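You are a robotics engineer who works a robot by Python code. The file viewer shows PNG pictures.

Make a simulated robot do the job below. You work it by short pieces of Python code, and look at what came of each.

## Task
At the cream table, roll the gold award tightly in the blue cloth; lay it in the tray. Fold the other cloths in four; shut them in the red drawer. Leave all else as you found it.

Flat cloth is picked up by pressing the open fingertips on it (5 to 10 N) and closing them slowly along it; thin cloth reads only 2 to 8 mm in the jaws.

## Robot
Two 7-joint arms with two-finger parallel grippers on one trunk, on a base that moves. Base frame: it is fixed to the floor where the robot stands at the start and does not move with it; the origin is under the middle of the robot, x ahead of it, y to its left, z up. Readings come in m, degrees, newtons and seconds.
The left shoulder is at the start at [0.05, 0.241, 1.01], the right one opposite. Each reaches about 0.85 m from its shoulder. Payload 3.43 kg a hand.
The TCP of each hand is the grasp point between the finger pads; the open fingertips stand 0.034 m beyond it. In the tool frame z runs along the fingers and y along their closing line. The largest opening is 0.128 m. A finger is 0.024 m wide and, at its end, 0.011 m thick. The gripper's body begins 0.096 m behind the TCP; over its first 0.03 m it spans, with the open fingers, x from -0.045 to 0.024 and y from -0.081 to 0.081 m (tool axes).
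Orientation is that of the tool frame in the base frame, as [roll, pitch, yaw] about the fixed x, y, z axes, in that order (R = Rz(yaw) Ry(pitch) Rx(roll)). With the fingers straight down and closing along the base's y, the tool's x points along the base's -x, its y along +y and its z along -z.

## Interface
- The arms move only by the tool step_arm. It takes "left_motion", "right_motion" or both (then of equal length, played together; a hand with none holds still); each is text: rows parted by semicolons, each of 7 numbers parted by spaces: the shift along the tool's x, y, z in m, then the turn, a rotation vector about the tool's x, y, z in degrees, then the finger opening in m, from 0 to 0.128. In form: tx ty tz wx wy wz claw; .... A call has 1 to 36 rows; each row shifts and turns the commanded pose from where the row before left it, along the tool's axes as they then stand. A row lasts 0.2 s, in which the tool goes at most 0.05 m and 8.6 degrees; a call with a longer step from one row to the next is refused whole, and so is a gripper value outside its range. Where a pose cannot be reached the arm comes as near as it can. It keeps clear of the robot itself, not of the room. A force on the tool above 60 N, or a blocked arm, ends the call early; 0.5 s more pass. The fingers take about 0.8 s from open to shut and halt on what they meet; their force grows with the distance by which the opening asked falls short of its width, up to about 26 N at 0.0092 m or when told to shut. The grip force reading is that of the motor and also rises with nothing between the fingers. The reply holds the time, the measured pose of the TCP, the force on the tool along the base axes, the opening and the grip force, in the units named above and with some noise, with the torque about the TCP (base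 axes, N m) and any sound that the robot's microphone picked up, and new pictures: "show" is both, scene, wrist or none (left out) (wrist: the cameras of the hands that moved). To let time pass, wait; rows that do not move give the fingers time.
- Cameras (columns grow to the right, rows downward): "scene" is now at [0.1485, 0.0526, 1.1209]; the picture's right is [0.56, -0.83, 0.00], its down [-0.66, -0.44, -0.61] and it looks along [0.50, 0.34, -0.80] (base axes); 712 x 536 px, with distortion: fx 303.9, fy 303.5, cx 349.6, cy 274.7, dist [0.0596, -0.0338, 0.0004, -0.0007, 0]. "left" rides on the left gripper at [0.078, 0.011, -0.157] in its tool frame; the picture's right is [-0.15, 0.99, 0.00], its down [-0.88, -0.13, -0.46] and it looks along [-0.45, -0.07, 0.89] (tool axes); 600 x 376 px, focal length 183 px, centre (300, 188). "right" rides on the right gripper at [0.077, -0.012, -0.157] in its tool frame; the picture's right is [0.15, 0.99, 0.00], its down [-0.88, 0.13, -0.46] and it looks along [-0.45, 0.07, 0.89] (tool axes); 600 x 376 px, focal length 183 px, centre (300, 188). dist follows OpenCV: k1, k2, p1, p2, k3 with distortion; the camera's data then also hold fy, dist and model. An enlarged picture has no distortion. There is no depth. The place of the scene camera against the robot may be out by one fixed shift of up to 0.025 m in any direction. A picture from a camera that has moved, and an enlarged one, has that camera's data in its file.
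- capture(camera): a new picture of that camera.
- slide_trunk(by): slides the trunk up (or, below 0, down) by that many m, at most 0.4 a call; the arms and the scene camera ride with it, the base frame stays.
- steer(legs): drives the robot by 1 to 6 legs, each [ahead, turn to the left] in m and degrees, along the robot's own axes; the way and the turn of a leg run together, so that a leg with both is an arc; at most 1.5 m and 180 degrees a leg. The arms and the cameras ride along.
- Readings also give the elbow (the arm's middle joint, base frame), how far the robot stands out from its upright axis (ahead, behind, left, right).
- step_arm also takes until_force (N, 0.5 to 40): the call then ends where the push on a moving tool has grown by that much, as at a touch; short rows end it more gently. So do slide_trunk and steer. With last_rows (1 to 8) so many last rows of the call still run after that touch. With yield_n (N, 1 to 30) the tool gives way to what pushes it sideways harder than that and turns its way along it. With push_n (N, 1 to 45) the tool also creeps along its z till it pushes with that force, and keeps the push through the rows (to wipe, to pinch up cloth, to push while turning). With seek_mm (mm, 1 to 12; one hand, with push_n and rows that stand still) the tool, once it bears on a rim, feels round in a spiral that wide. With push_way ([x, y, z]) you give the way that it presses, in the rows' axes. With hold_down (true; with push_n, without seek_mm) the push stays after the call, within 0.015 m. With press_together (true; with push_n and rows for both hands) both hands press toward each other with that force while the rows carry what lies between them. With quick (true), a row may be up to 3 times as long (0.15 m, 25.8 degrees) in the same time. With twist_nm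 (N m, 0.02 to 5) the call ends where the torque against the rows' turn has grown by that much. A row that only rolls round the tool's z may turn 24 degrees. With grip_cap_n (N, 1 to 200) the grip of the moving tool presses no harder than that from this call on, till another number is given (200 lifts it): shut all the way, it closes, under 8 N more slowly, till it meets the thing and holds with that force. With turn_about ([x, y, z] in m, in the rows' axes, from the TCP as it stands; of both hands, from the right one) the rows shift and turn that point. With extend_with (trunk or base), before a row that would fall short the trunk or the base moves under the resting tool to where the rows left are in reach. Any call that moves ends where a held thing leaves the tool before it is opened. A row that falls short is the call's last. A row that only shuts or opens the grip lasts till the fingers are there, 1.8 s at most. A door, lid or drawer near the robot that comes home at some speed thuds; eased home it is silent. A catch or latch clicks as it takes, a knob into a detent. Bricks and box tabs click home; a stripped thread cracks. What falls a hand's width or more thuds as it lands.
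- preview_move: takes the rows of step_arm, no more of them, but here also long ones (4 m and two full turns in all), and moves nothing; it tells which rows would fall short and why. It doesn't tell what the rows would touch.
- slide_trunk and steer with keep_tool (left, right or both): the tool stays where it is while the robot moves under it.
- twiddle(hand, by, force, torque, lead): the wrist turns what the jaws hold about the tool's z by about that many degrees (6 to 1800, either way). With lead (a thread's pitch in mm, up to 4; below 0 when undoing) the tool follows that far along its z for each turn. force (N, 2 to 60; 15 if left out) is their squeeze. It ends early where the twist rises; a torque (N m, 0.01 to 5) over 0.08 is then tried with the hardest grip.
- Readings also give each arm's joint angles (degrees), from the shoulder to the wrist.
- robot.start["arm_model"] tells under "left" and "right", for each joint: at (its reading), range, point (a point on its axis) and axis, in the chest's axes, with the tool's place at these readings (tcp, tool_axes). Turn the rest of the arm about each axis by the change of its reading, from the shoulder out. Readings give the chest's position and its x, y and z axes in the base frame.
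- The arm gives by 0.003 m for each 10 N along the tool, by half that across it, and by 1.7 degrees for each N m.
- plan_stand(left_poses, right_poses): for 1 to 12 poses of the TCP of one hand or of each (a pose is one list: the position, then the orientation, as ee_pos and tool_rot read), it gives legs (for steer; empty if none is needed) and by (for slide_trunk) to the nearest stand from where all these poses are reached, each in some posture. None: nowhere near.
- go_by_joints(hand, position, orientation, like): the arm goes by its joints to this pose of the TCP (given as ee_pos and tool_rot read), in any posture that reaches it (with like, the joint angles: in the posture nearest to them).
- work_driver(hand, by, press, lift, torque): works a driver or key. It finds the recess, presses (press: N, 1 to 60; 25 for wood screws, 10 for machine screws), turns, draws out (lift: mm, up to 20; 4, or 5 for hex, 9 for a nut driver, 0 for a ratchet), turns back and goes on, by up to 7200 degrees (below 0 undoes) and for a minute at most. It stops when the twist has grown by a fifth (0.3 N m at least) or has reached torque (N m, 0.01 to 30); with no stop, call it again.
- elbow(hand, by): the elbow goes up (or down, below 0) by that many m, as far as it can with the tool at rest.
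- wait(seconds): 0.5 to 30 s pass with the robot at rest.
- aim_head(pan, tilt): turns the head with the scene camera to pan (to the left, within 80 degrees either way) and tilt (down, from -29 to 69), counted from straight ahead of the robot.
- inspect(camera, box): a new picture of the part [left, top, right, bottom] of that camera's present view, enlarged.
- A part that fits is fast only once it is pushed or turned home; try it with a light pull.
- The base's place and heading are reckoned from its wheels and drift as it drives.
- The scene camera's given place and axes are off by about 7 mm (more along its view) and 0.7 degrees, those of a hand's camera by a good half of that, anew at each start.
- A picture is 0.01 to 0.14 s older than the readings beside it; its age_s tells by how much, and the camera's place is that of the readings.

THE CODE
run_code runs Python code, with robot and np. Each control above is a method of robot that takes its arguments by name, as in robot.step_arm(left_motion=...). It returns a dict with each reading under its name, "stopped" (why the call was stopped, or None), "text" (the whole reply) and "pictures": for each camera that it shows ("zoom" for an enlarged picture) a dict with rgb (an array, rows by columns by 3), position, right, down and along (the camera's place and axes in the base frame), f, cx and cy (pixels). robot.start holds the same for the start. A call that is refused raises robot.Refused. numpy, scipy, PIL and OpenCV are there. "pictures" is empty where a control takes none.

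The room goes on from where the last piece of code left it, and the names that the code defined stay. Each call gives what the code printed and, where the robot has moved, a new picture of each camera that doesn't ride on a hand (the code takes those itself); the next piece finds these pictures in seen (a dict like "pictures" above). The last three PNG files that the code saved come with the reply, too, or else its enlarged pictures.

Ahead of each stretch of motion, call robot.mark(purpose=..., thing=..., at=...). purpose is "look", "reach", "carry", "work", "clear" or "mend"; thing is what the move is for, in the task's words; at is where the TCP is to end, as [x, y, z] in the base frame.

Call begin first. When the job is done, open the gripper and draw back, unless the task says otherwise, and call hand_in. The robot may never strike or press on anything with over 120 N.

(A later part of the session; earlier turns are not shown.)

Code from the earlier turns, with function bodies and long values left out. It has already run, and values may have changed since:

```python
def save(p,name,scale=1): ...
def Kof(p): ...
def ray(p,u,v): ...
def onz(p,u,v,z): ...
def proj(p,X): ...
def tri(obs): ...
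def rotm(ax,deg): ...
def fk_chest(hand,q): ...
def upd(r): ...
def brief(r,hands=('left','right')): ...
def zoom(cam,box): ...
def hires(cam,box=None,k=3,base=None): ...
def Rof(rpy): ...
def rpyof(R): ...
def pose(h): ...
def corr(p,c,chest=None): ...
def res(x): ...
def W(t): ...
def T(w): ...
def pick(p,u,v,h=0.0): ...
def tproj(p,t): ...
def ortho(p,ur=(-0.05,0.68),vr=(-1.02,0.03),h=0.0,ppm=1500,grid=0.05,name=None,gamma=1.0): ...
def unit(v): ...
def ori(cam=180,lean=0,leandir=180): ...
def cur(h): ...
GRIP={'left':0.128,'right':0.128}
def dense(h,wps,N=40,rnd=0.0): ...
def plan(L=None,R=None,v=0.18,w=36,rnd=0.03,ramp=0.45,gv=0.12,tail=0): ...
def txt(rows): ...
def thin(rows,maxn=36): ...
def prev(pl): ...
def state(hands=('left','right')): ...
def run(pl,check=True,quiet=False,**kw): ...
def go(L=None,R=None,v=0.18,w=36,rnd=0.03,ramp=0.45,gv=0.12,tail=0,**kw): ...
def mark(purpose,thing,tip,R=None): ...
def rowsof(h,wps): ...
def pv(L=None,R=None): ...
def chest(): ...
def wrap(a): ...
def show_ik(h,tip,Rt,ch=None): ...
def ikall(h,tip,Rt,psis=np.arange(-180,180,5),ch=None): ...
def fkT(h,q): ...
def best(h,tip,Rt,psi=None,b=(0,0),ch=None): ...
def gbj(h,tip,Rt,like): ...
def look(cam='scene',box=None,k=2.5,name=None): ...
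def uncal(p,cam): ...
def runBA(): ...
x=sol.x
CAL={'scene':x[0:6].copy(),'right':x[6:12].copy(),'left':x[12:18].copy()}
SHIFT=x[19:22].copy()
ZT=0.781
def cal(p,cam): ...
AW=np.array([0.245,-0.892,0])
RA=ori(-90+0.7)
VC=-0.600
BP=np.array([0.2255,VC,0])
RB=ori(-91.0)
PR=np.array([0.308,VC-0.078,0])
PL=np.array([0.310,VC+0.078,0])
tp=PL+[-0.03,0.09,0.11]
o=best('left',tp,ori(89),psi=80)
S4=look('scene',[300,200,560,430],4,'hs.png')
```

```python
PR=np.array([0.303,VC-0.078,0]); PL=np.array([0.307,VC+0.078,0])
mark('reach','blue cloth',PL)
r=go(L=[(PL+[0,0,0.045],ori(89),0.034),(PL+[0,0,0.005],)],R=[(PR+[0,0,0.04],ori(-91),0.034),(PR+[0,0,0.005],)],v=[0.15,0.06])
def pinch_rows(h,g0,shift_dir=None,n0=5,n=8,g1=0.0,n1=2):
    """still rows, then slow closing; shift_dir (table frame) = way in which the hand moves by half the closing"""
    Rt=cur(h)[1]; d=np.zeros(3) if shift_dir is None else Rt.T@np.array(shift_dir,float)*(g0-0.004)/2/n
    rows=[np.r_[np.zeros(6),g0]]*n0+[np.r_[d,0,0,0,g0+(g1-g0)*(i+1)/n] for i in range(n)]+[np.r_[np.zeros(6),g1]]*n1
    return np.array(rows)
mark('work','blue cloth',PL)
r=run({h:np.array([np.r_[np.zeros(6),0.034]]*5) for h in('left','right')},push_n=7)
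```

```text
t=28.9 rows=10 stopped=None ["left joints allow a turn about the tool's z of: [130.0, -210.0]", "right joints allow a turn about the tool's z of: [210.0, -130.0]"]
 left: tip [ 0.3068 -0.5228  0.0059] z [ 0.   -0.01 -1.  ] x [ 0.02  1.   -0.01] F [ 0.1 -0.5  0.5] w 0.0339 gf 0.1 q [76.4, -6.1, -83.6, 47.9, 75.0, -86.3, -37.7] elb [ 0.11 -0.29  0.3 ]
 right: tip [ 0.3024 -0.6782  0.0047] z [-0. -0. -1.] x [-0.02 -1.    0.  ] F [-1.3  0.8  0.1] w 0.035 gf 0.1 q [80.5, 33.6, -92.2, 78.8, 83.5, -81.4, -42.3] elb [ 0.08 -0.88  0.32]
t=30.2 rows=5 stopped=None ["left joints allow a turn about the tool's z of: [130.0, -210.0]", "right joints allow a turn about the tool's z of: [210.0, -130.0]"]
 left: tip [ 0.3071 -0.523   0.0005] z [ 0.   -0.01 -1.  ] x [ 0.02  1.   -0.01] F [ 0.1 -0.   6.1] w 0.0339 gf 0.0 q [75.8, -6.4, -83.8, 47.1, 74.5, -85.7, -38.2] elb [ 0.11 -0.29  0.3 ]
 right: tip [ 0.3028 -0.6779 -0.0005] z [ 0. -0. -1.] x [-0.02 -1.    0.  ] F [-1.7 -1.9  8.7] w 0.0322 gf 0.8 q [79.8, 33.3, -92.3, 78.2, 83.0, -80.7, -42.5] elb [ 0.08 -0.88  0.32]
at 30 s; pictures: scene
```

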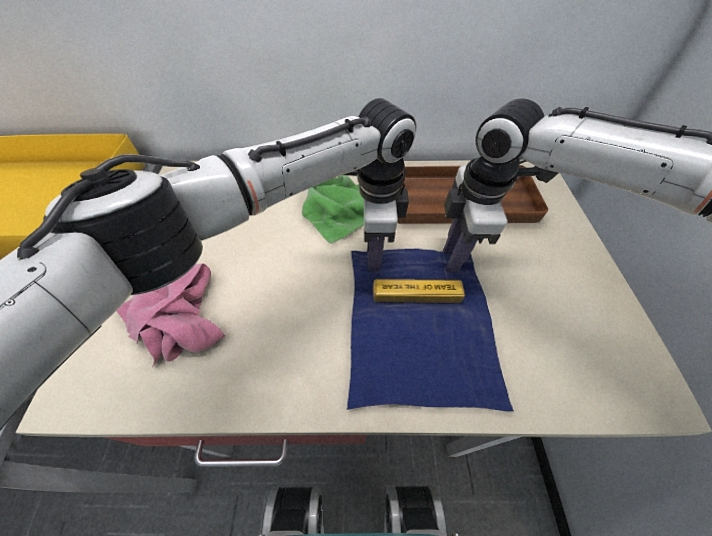

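```python
r=run({h:pinch_rows(h,0.033,[-1,0,0],n0=0,n=8,n1=3) for h in('left','right')},push_n=7)
S5=look('scene',[320,210,520,330],5,'hs.png')
R5=look('right',[200,110,400,240],4.5,'hr.png')
L5=look('left',[200,110,400,240],4.5,'hl.png')
```

```text
t=32.6 rows=11 stopped=None ["left joints allow a turn about the tool's z of: [130.0, -210.0]", "right joints allow a turn about the tool's z of: [210.0, -130.0]"]
 left: tip [ 0.2936 -0.523   0.0005] z [ 0.01 -0.01 -1.  ] x [ 0.02  1.   -0.01] F [ 2.7 -1.3  6.7] w 0.007 gf 14.3 q [75.2, -4.0, -83.8, 53.4, 73.9, -86.4, -34.5] elb [ 0.11 -0.28  0.29]
 right: tip [ 0.2903 -0.6773 -0.0005] z [ 0.01  0.   -1.  ] x [-0.02 -1.   -0.  ] F [1.9 1.  7.6] w 0.007 gf 15.7 q [79.5, 35.3, -92.1, 82.5, 82.4, -80.6, -40.4] elb [ 0.08 -0.89  0.32]
at 33 s; pictures: scene, hs.png, hr.png, hl.png
```

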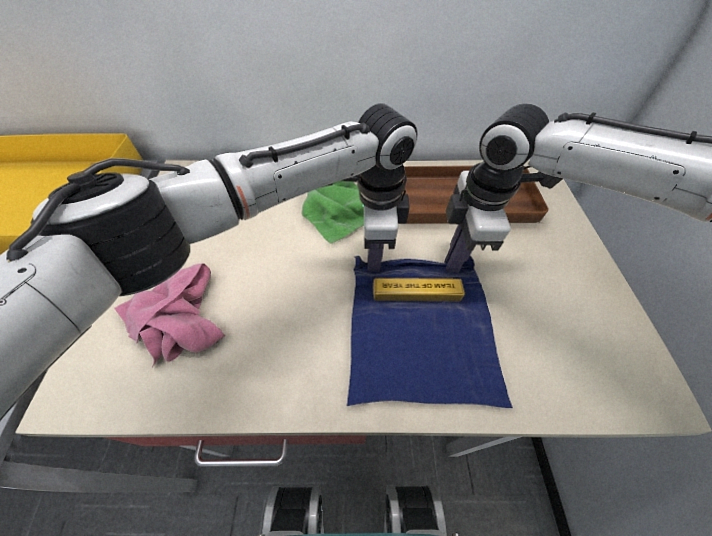

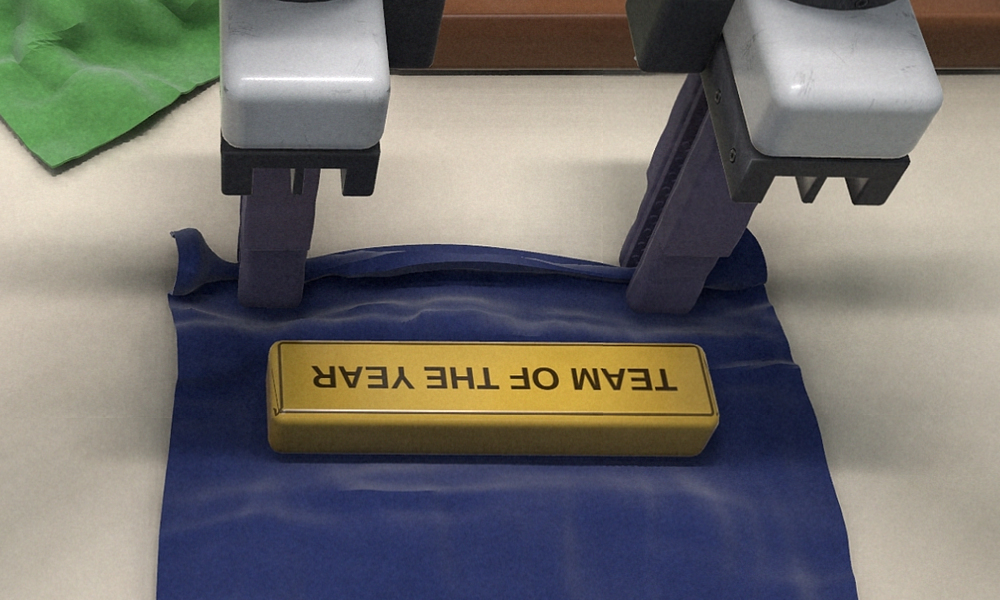

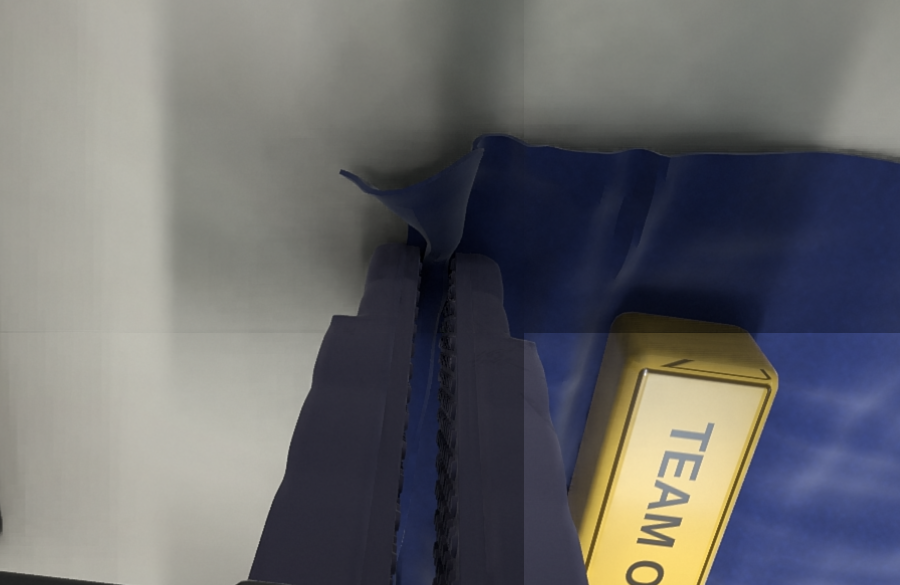

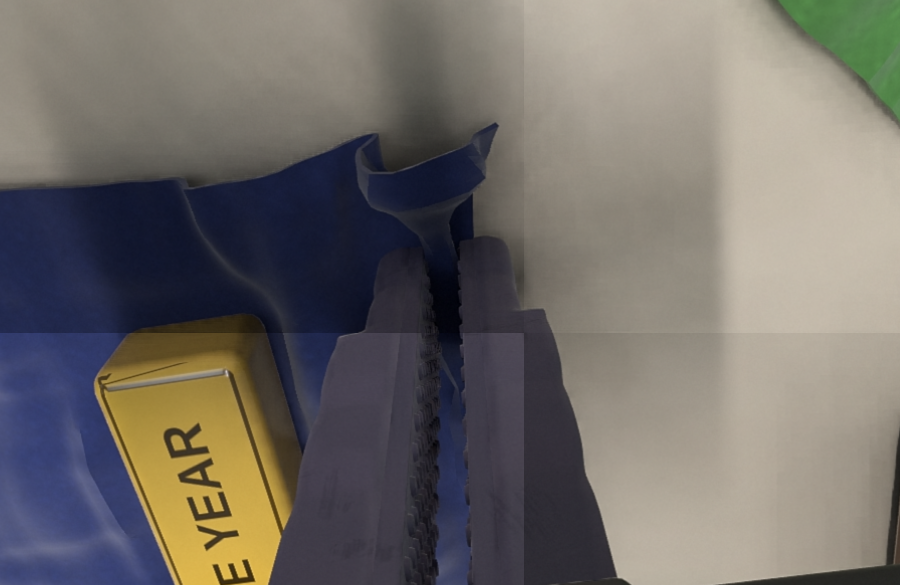

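```python
print([pick(S5,*uv,0.026).round(4) for uv in[(277,343),(700,347),(277,410),(712,412)]])
GRIP['left']=GRIP['right']=0.0
def both(path,dvL=0.078,dvR=-0.078,duL=0.0015,duR=-0.0015):
    L=[([u+duL,VC+dvL,h],ori(89,ln),g) for u,h,ln,g in path]; R=[([u+duR,VC+dvR,h],ori(-91,ln),g) for u,h,ln,g in path]
    return L,R
L,R=both([(0.286,0.02,8,0),(0.268,0.038,20,0),(0.247,0.042,30,0),(0.236,0.040,35,0)],0.077,-0.077)
mark('work','blue cloth',L[-1][0],L[-1][1])
r=go(L=L,R=R,v=0.08,w=20,rnd=0.01)
S5=look('scene',[320,210,520,360],5,'hs.png')
R5=look('right',[200,110,400,240],4.5,'hr.png')
L5=look('left',[200,110,400,240],4.5,'hl.png')
```

```text
[array([ 0.245 , -0.5233,  0.026 ]), array([ 0.2427, -0.6779,  0.026 ]), array([ 0.2162, -0.5219,  0.026 ]), array([ 0.2149, -0.6764,  0.026 ])]
t=35.3 rows=11 stopped=None ["left joints allow a turn about the tool's z of: [210.0, -220.0]", "right joints allow a turn about the tool's z of: [250.0, -200.0]"]
 left: tip [ 0.2367 -0.5226  0.0371] z [ 0.57  0.01 -0.82] x [0.01 1.   0.01] F [ 3.3 -1.4  0.5] w 0.0063 gf 12.9 q [76.4, 6.1, -98.2, 104.6, 40.3, -91.3, 10.3] elb [ 0.11 -0.23  0.29]
 right: tip [ 0.2331 -0.6772  0.0368] z [ 0.56 -0.   -0.83] x [-0.02 -1.   -0.01] F [-1.5  0.9 -1.6] w 0.0066 gf 14.2 q [74.5, 54.3, -97.7, 131.0, 35.0, -76.7, -2.5] elb [ 0.01 -0.96  0.31]
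at 35 s; pictures: scene, hs.png, hr.png, hl.png
```

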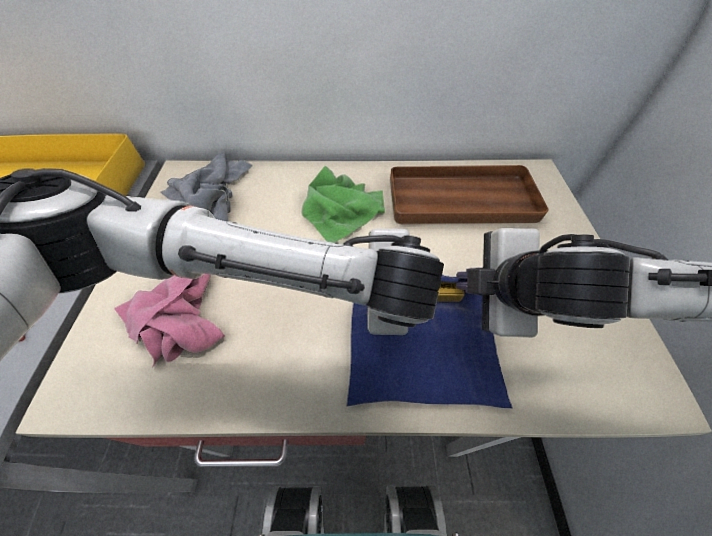

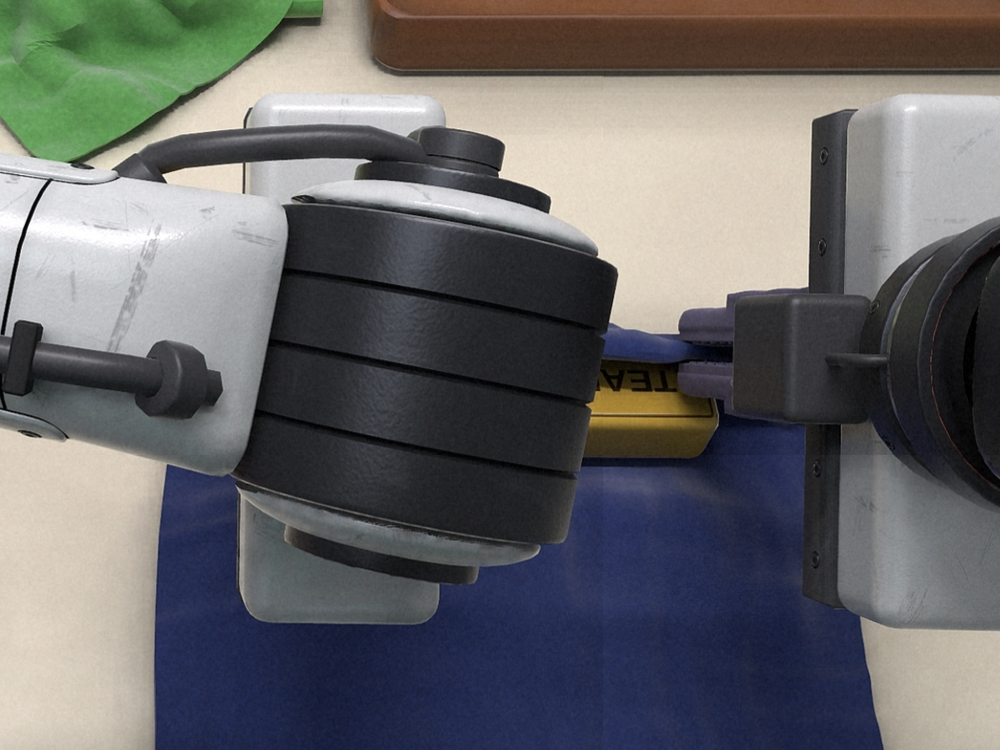

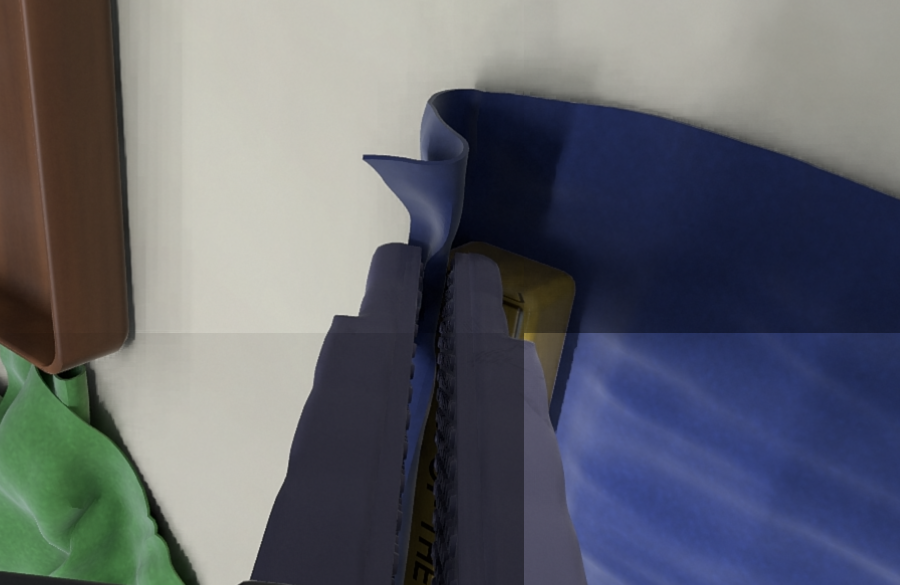

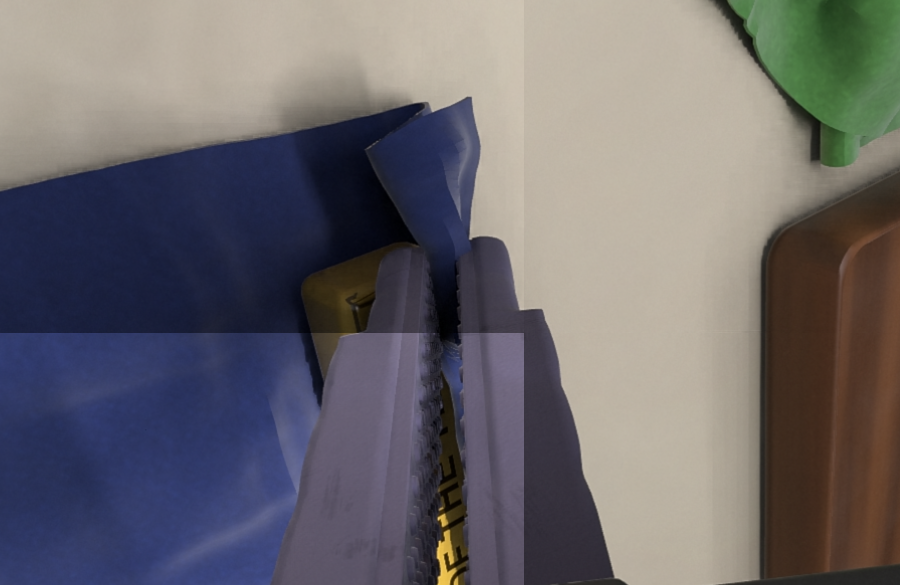

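```python
GRIP['left']=GRIP['right']=0.006
L,R=both([(0.228,0.041,22,0.026),(0.2174,0.038,8,0.052)],0.077,-0.077)
r=go(L=L,R=R,v=0.05,w=22,rnd=0.005,tail=1)
def three(sbox=[320,210,520,360]):
    global S5,R5,L5
    S5=look('scene',sbox,5,'hs.png')
    R5=look('right',[200,110,400,240],4.5,'hr.png')
    L5=look('left',[200,110,400,240],4.5,'hl.png')
three()
```

```text
t=37.6 rows=10 stopped=None ["left joints allow a turn about the tool's z of: [160.0, -200.0]", "right joints allow a turn about the tool's z of: [200.0, -150.0]"]
 left: tip [ 0.2188 -0.5229  0.0376] z [ 0.14  0.   -0.99] x [0.02 1.   0.  ] F [ 1.2 -1.1  0.3] w 0.0508 gf 0.0 q [76.3, 5.7, -85.4, 88.0, 68.4, -91.4, -10.5] elb [ 0.12 -0.23  0.3 ]
 right: tip [ 0.2152 -0.6768  0.0384] z [ 0.14  0.   -0.99] x [-0.01 -1.   -0.01] F [0.8 1.6 2. ] w 0.0508 gf 0.1 q [82.8, 48.4, -93.0, 113.3, 74.9, -80.9, -22.3] elb [ 0.04 -0.94  0.34]
at 38 s; pictures: scene, hs.png, hr.png, hl.png
```

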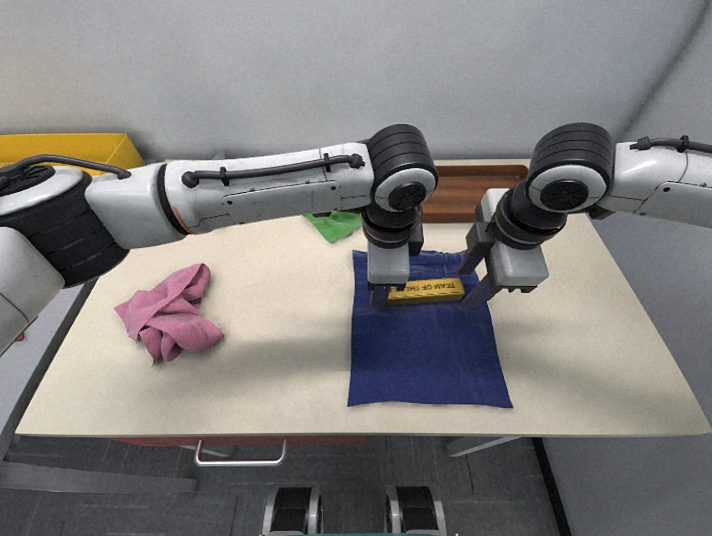

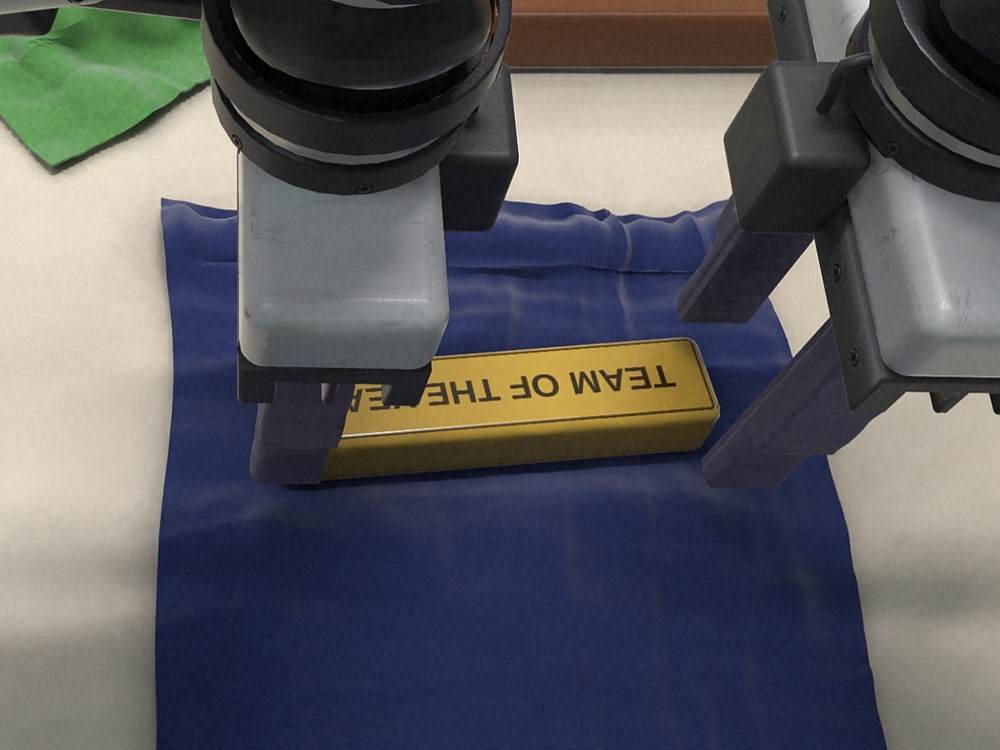

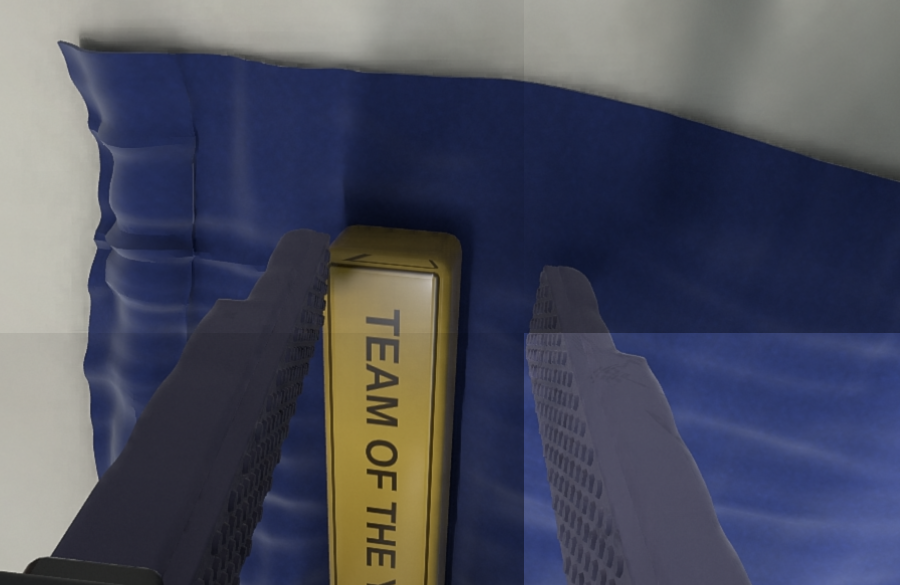

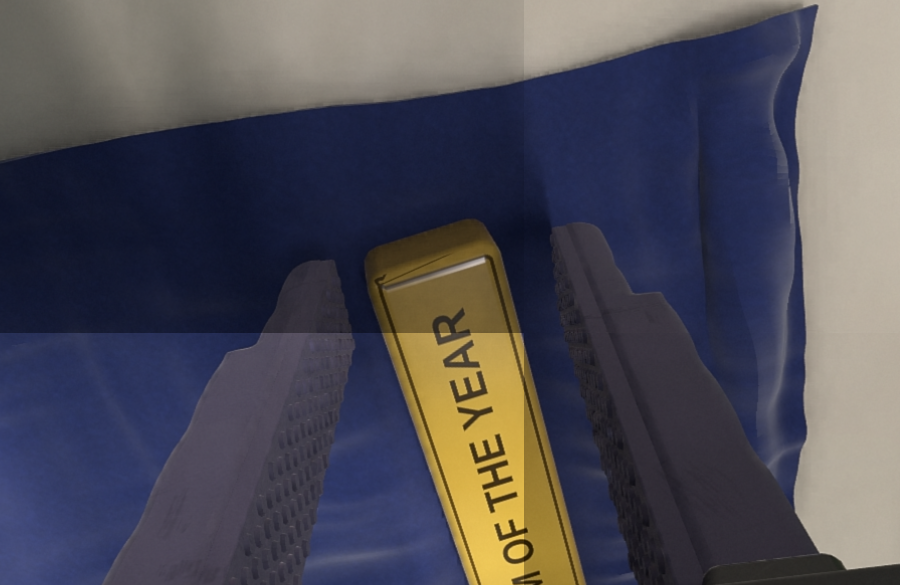

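```python
a=[pick(R5,329,266,0.026),pick(R5,434,275,0.026),pick(L5,486,258,0.026),pick(L5,384,285,0.026),pick(S5,690,341,0.026),pick(S5,714,404,0.026)]
print(np.round(a,4))
eR=(a[0]+a[1])/2; eL=(a[2]+a[3])/2; print(eR,eL,np.degrees(np.arctan2(*(eR-eL)[[1,0]])))
print('corners',pick(R5,58,41,0.005),pick(L5,818,5,0.005),pick(S5,162,198,0.005),'edge',pick(R5,90,300,0.003),pick(L5,804,350,0.003))
sc=cal(seen['scene'],'scene'); print(pick(sc,347,407,0.003),pick(sc,513,408,0.003))
```

```text
[[ 0.247  -0.6732  0.026 ]
 [ 0.2189 -0.676   0.026 ]
 [ 0.2317 -0.5216  0.026 ]
 [ 0.2048 -0.5228  0.026 ]
 [ 0.245  -0.6744  0.026 ]
 [ 0.2179 -0.6774  0.026 ]]
[ 0.2329 -0.6746  0.026 ] [ 0.2183 -0.5222  0.026 ] -84.50271889734972
corners [ 0.3314 -0.7154  0.005 ] [ 0.3316 -0.4805  0.005 ] [ 0.3305 -0.4817  0.005 ] edge [ 0.3285 -0.6378  0.003 ] [ 0.331  -0.5846  0.003 ]
[ 0.0312 -0.4721  0.003 ] [ 0.0313 -0.715   0.003 ]
at 38 s; pictures: none, as the robot has not moved
```

```python
B1=np.array([0.2256,-0.5984,0]); B2=np.array([0.209,-0.600,0])
mark('mend','gold award',B1+[0,0,0.008])
r=go(L=[([0.27,-0.45,0.06],ori(89),0.022),(None,)],R=[(B1+[0,0,0.042],ori(-84.5),0.056),(B1+[0,0,0.008],)],v=[0.12,0.07],rnd=0.012)
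r=upd(robot.step_arm(right_motion='0 0 0 0 0 0 0.024')); GRIP['right']=0.024; state(['right'])
mark('mend','gold award',B2+[0,0,0.008])
r=go(R=[(B1+[-0.002,0,0.017],),(B2+[0.002,0,0.017],ori(-90.5)),(B2+[0,0,0.0075],)],v=0.05,rnd=0.005,tail=1)
GRIP['right']=0.036
PR=np.array([0.314,VC-0.078,0]); PL=np.array([0.316,VC+0.078,0])
mark('reach','blue cloth',PR)
l=cur('left')
r=go(R=[(B2+[0,0,0.009],None,0.054),(B2+[0,0,0.05],None,0.054),(PR+[0,0,0.04],ori(-91),0.022),(PR+[0,0,0.012],)],
     L=[(None,),(None,),(PL+[0,0,0.04],ori(89),0.022),(PL+[0,0,0.012],)],v=[0.1,0.12,0.15,0.06],gv=0.05,rnd=0.015)
three()
```

```text
t=39.6 rows=9 stopped=None ["left joints allow a turn about the tool's z of: [140.0, -210.0]", "right joints allow a turn about the tool's z of: [200.0, -140.0]"]
 left: tip [ 0.2696 -0.4497  0.06  ] z [-0. -0. -1.] x [ 0.01  1.   -0.  ] F [ 0.7 -1.1 -1.1] w 0.0217 gf 0.0 q [79.2, 12.7, -81.0, 77.1, 78.3, -93.9, -27.9] elb [ 0.12 -0.19  0.31]
 right: tip [ 0.2263 -0.5989  0.0073] z [ 0.   -0.01 -1.  ] x [ 0.09 -1.    0.01] F [ 1.  -0.4  0.6] w 0.0567 gf 0.1 q [80.9, 30.4, -94.3, 96.1, 80.9, -82.3, -28.3] elb [ 0.09 -0.86  0.32]
 right: tip [ 0.2261 -0.5989  0.0073] z [ 0.   -0.01 -1.  ] x [ 0.09 -1.    0.01] F [ 1.4 -0.1  2.1] w 0.0364 gf 26.1 q [80.9, 30.4, -94.3, 96.1, 80.9, -82.3, -28.3] elb [ 0.09 -0.86  0.32]
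t=42.1 rows=7 stopped=None ["right joints allow a turn about the tool's z of: [190.0, -150.0]"]
 right: tip [ 0.2087 -0.5999  0.0075] z [-0.  0. -1.] x [-0.01 -1.    0.  ] F [ 0.2 -1.2  1.1] w 0.0364 gf 25.7 q [80.2, 32.2, -93.9, 100.3, 80.3, -82.7, -20.3] elb [ 0.09 -0.87  0.32]
t=44.9 rows=12 stopped=None ["left joints allow a turn about the tool's z of: [130.0, -210.0]", "right joints allow a turn about the tool's z of: [220.0, -120.0]"]
 left: tip [ 0.3161 -0.5222  0.0114] z [-0. -0. -1.] x [ 0.01  1.   -0.  ] F [ 0.4 -0.5  2.1] w 0.0217 gf 0.2 q [77.1, -7.9, -82.6, 43.5, 74.7, -86.9, -40.2] elb [ 0.11 -0.3   0.3 ]
 right: tip [ 0.314  -0.6784  0.0123] z [ 0.01  0.   -1.  ] x [-0.01 -1.   -0.  ] F [ 0.6 -1.9  1.6] w 0.0217 gf 0.0 q [80.9, 32.6, -91.2, 76.1, 83.9, -81.9, -44.8] elb [ 0.09 -0.87  0.33]
at 45 s; pictures: scene, hs.png, hr.png, hl.png
```

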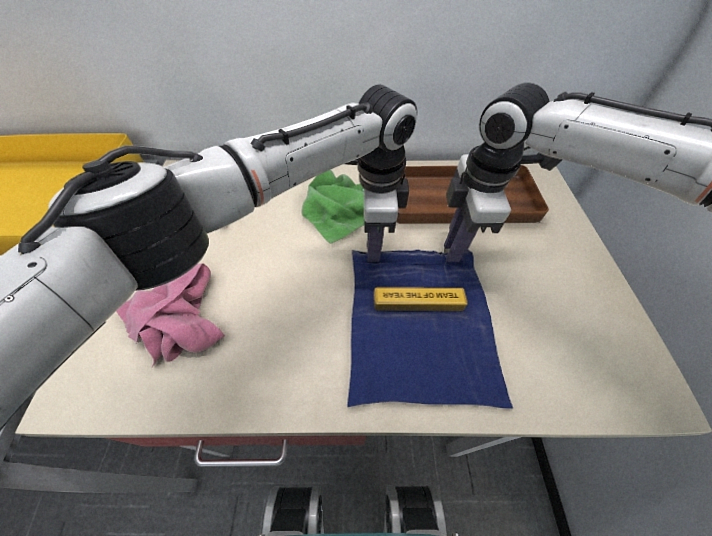

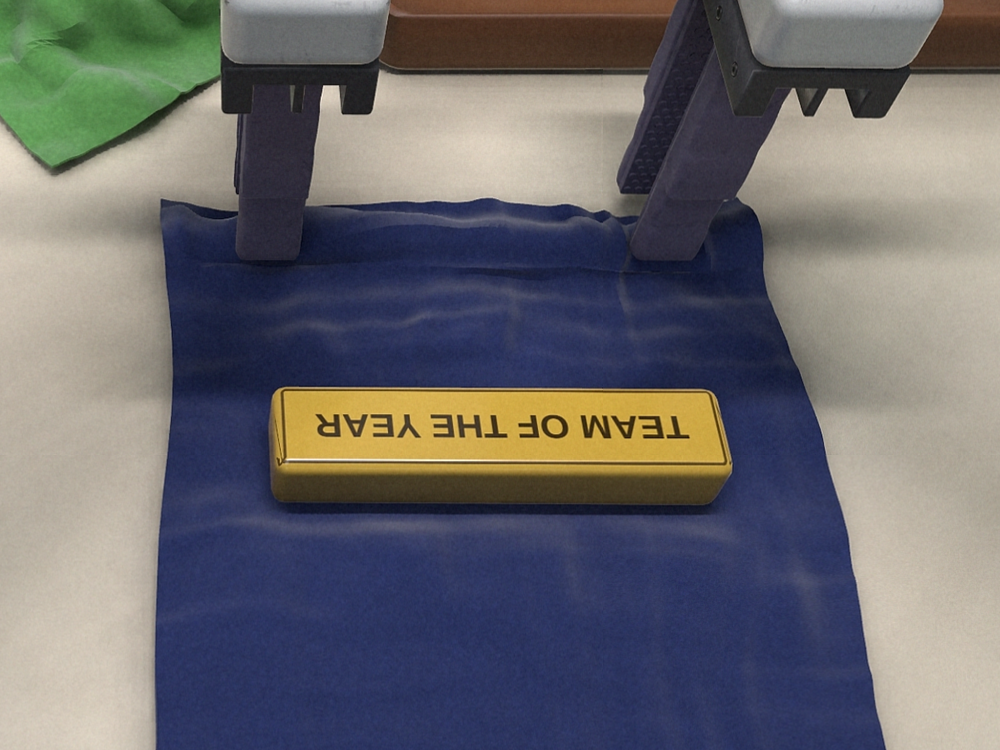

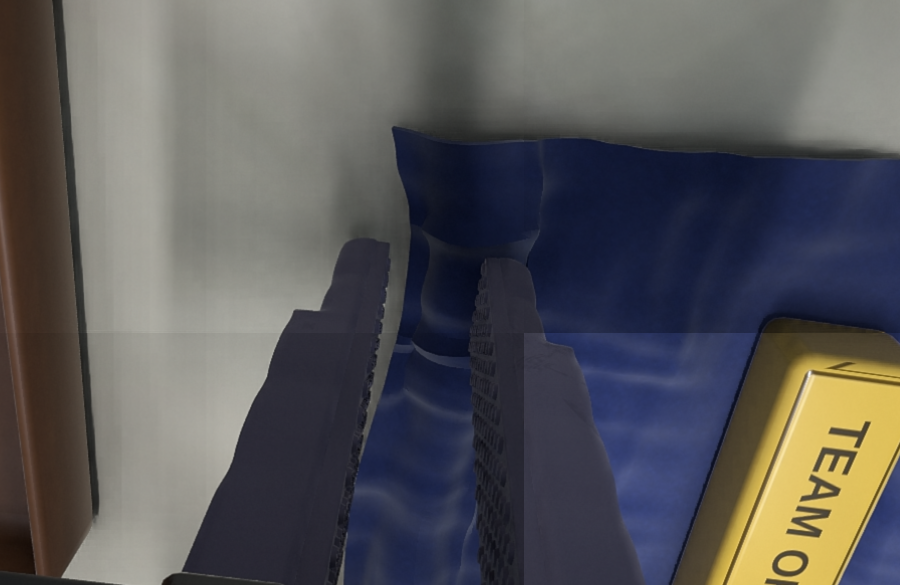

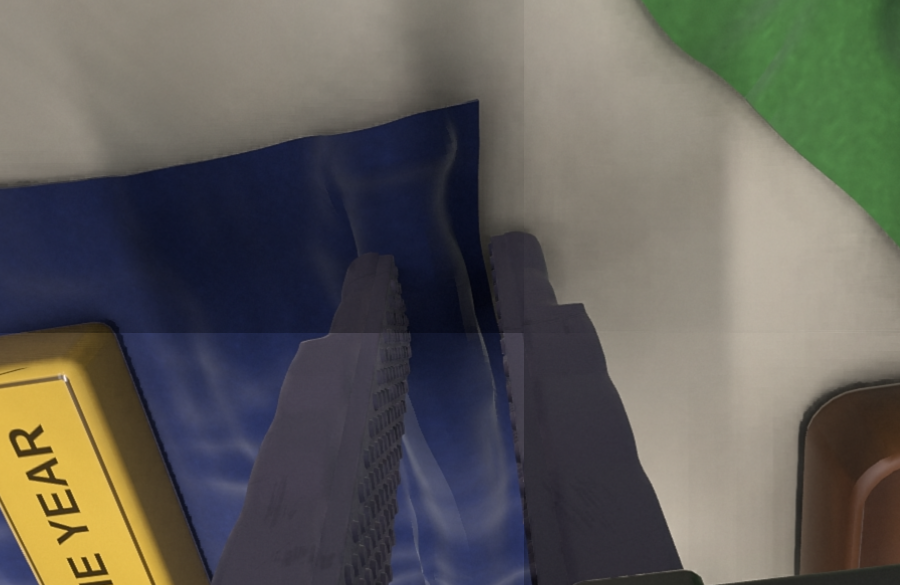

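```python
eR=pick(R5,408,262,0.002); eL=pick(L5,484,255,0.002); print(eR,eL)
print([pick(S5,*uv,0.026).round(4) for uv in[(283,389),(717,392),(279,461),(727,464)]])
PR=np.array([eR[0]-0.003-0.011,VC-0.078,0]); PL=np.array([eL[0]-0.003-0.011,VC+0.078,0])
mark('work','blue cloth',PR)
r=go(L=[(PL+[0,0,0.003],)],R=[(PR+[0,0,0.003],)],v=0.04,quiet=True)
r=run({h:pinch_rows(h,0.022,[-1,0,0],n0=4,n=6,n1=3) for h in('left','right')},push_n=7)
three()
```

```text
[ 0.3233 -0.6814  0.002 ] [ 0.3269 -0.5184  0.002 ]
[array([ 0.2253, -0.5246,  0.026 ]), array([ 0.2236, -0.6799,  0.026 ]), array([ 0.1957, -0.5217,  0.026 ]), array([ 0.1941, -0.6771,  0.026 ])]
t=48.7 rows=13 stopped=None ["left joints allow a turn about the tool's z of: [130.0, -210.0]", "right joints allow a turn about the tool's z of: [210.0, -130.0]"]
 left: tip [ 0.3051 -0.522   0.0005] z [ 0. -0. -1.] x [ 0.02  1.   -0.  ] F [ 4.6 -1.   7.5] w 0.0024 gf 15.0 q [75.4, -6.1, -83.0, 48.0, 73.5, -86.4, -37.7] elb [ 0.11 -0.29  0.29]
 right: tip [ 0.3017 -0.6766 -0.0005] z [ 0.01  0.   -1.  ] x [-0.01 -1.   -0.  ] F [3.5 1.7 6.9] w 0.0024 gf 14.2 q [79.3, 33.9, -91.5, 79.3, 82.4, -80.6, -42.6] elb [ 0.08 -0.88  0.32]
at 49 s; pictures: scene, hs.png, hr.png, hl.png
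```

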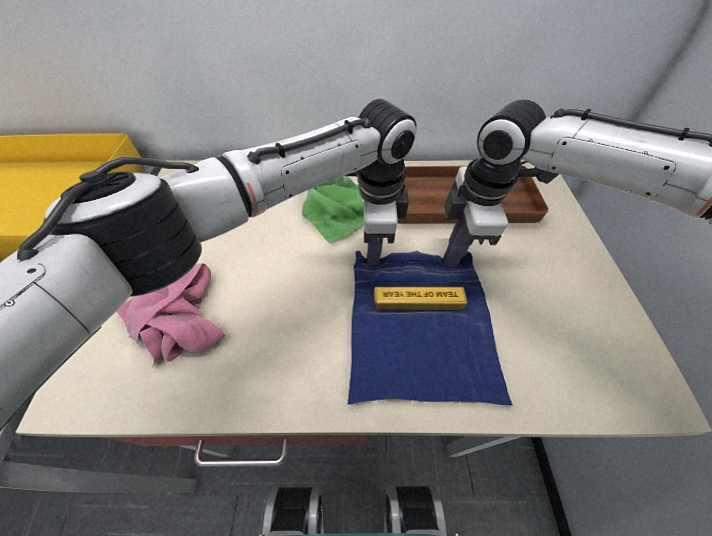

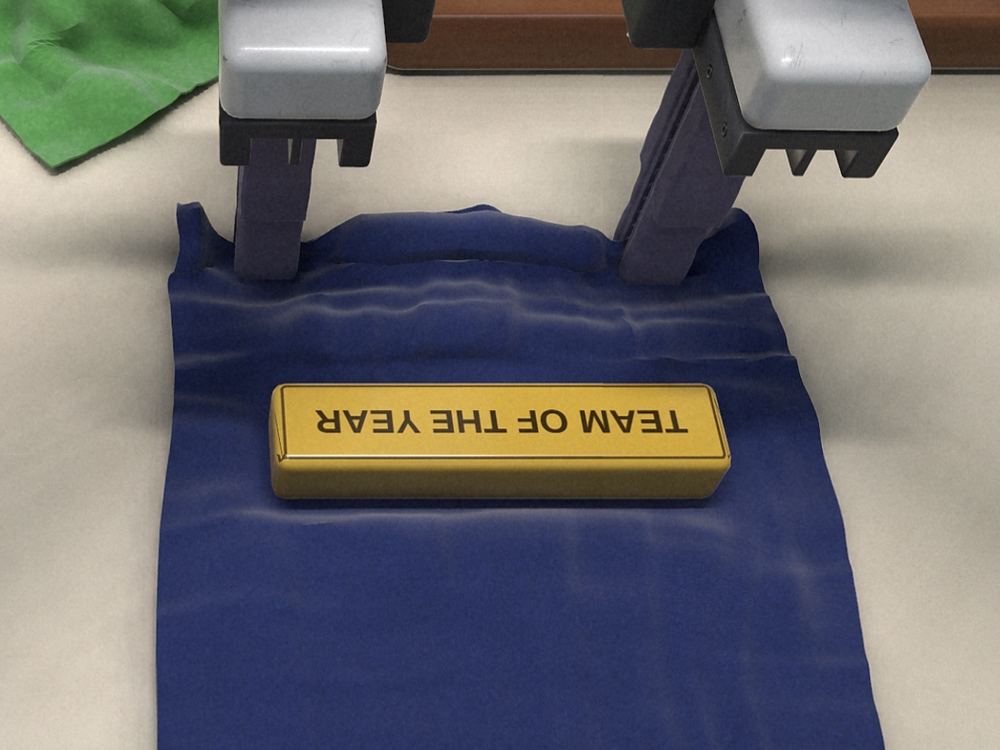

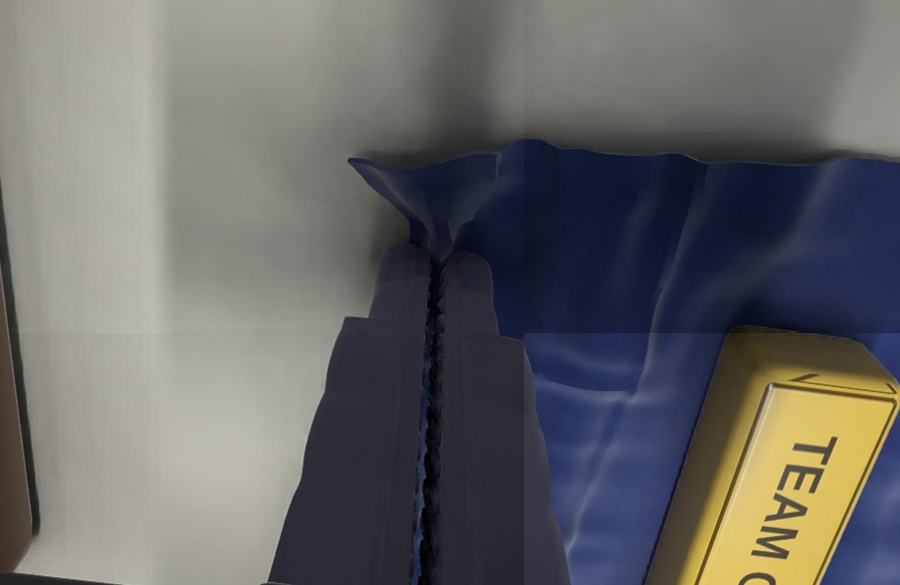

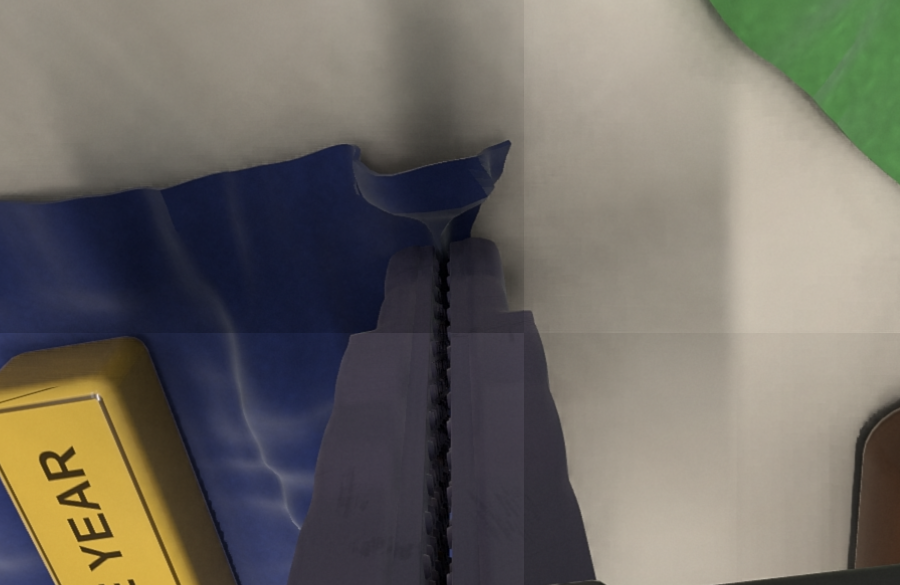

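```python
GRIP['left']=GRIP['right']=0.0
L,R=both([(0.292,0.03,5,0),(0.264,0.06,12,0),(0.228,0.069,20,0),(0.199,0.060,29,0),(0.186,0.037,36,0)],0.078,-0.077,0.001,-0.001)
mark('work','blue cloth',L[-1][0],L[-1][1])
r=go(L=L,R=R,v=0.09,w=22,rnd=0.015,tail=1)
three()
```

```text
t=52.0 rows=14 stopped=None ["left joints allow a turn about the tool's z of: [200.0, -210.0]", "right joints allow a turn about the tool's z of: [250.0, -210.0]"]
 left: tip [ 0.1856 -0.522   0.0337] z [ 0.58  0.   -0.81] x [0.01 1.   0.01] F [ 2.  -0.6  1. ] w 0.0021 gf 25.7 q [74.7, 4.6, -100.4, 112.8, 38.0, -97.8, 17.9] elb [ 0.11 -0.23  0.28]
 right: tip [ 0.1839 -0.6774  0.0334] z [ 0.58 -0.01 -0.81] x [-0.02 -1.   -0.01] F [-0.9  0.5  0.2] w 0.0024 gf 13.8 q [72.3, 56.2, -102.0, 140.5, 26.6, -82.0, 4.6] elb [-0.   -0.97  0.31]
at 58 s; pictures: scene, hs.png, hr.png, hl.png
```

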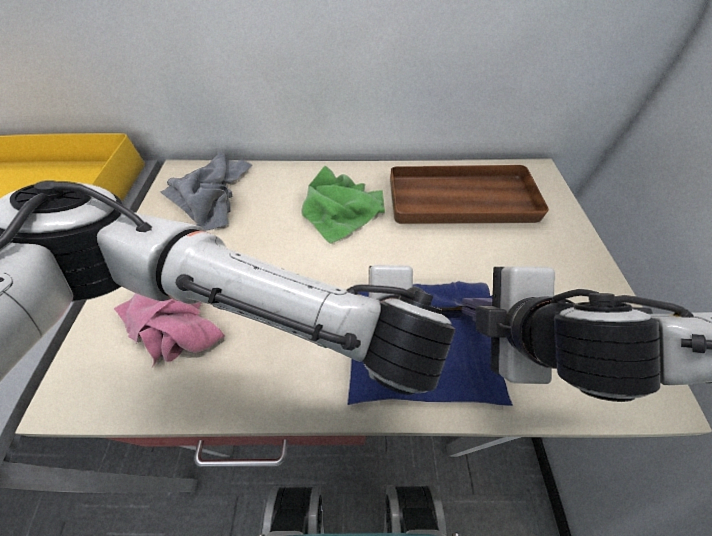

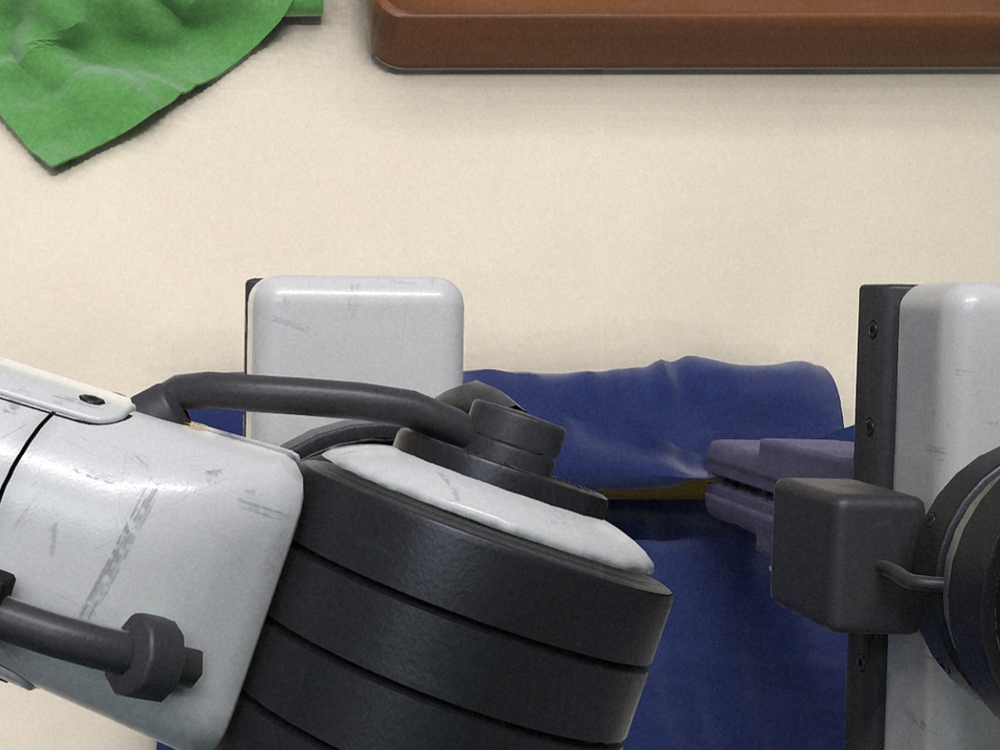

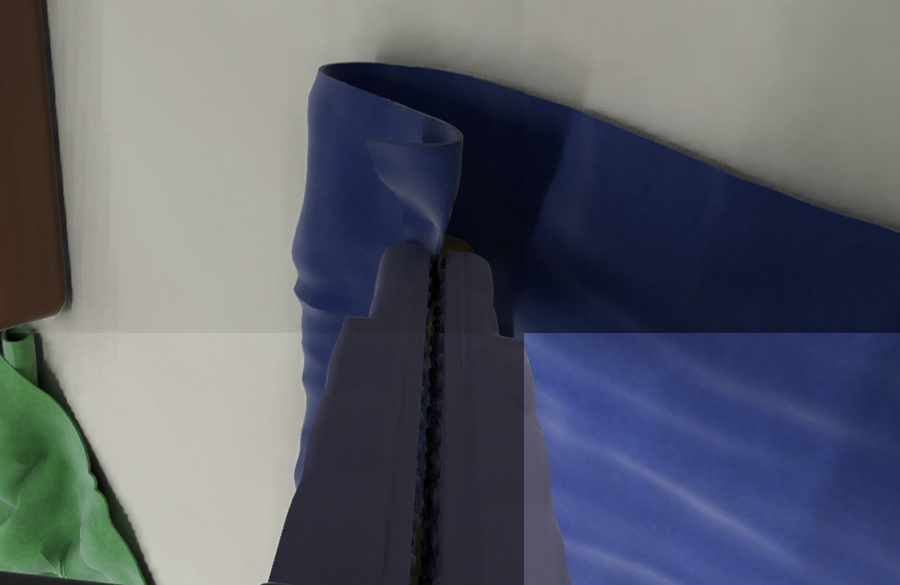

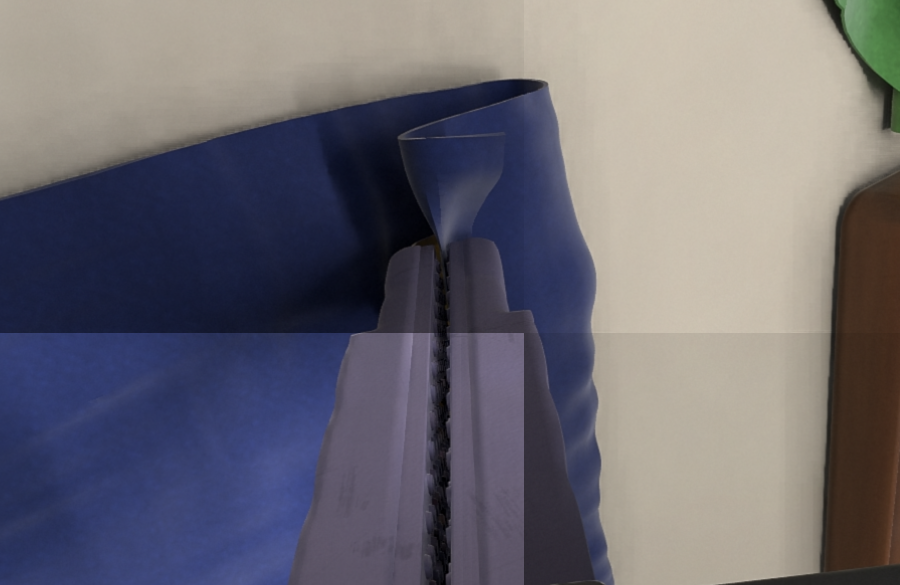

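```python
p,Rt=cur('left'); GRIP['left']=0.003
mark('clear','blue cloth',p+[-0.01,0.04,0.05])
r=go(L=[(p+[-0.004,0,0.002],None,0.028),(p+[-0.03,0,0.014],None,0.04),([0.19,-0.53,0.075],ori(89,10,110),0.066)],v=[0.04,0.08,0.1],gv=0.05,rnd=0.01,tail=1)
three([320,230,540,380])
```

```text
t=61.6 rows=12 stopped=None ["left joints allow a turn about the tool's z of: [160.0, -190.0]"]
 left: tip [ 0.19   -0.5299  0.0752] z [ 0.07 -0.17 -0.98] x [ 0.02  0.99 -0.17] F [-1.  -0.9 -1.2] w 0.0648 gf 0.1 q [74.6, 12.0, -77.7, 97.1, 73.6, -90.5, -9.5] elb [ 0.11 -0.2   0.29]
at 62 s; pictures: scene, hs.png, hr.png, hl.png
```

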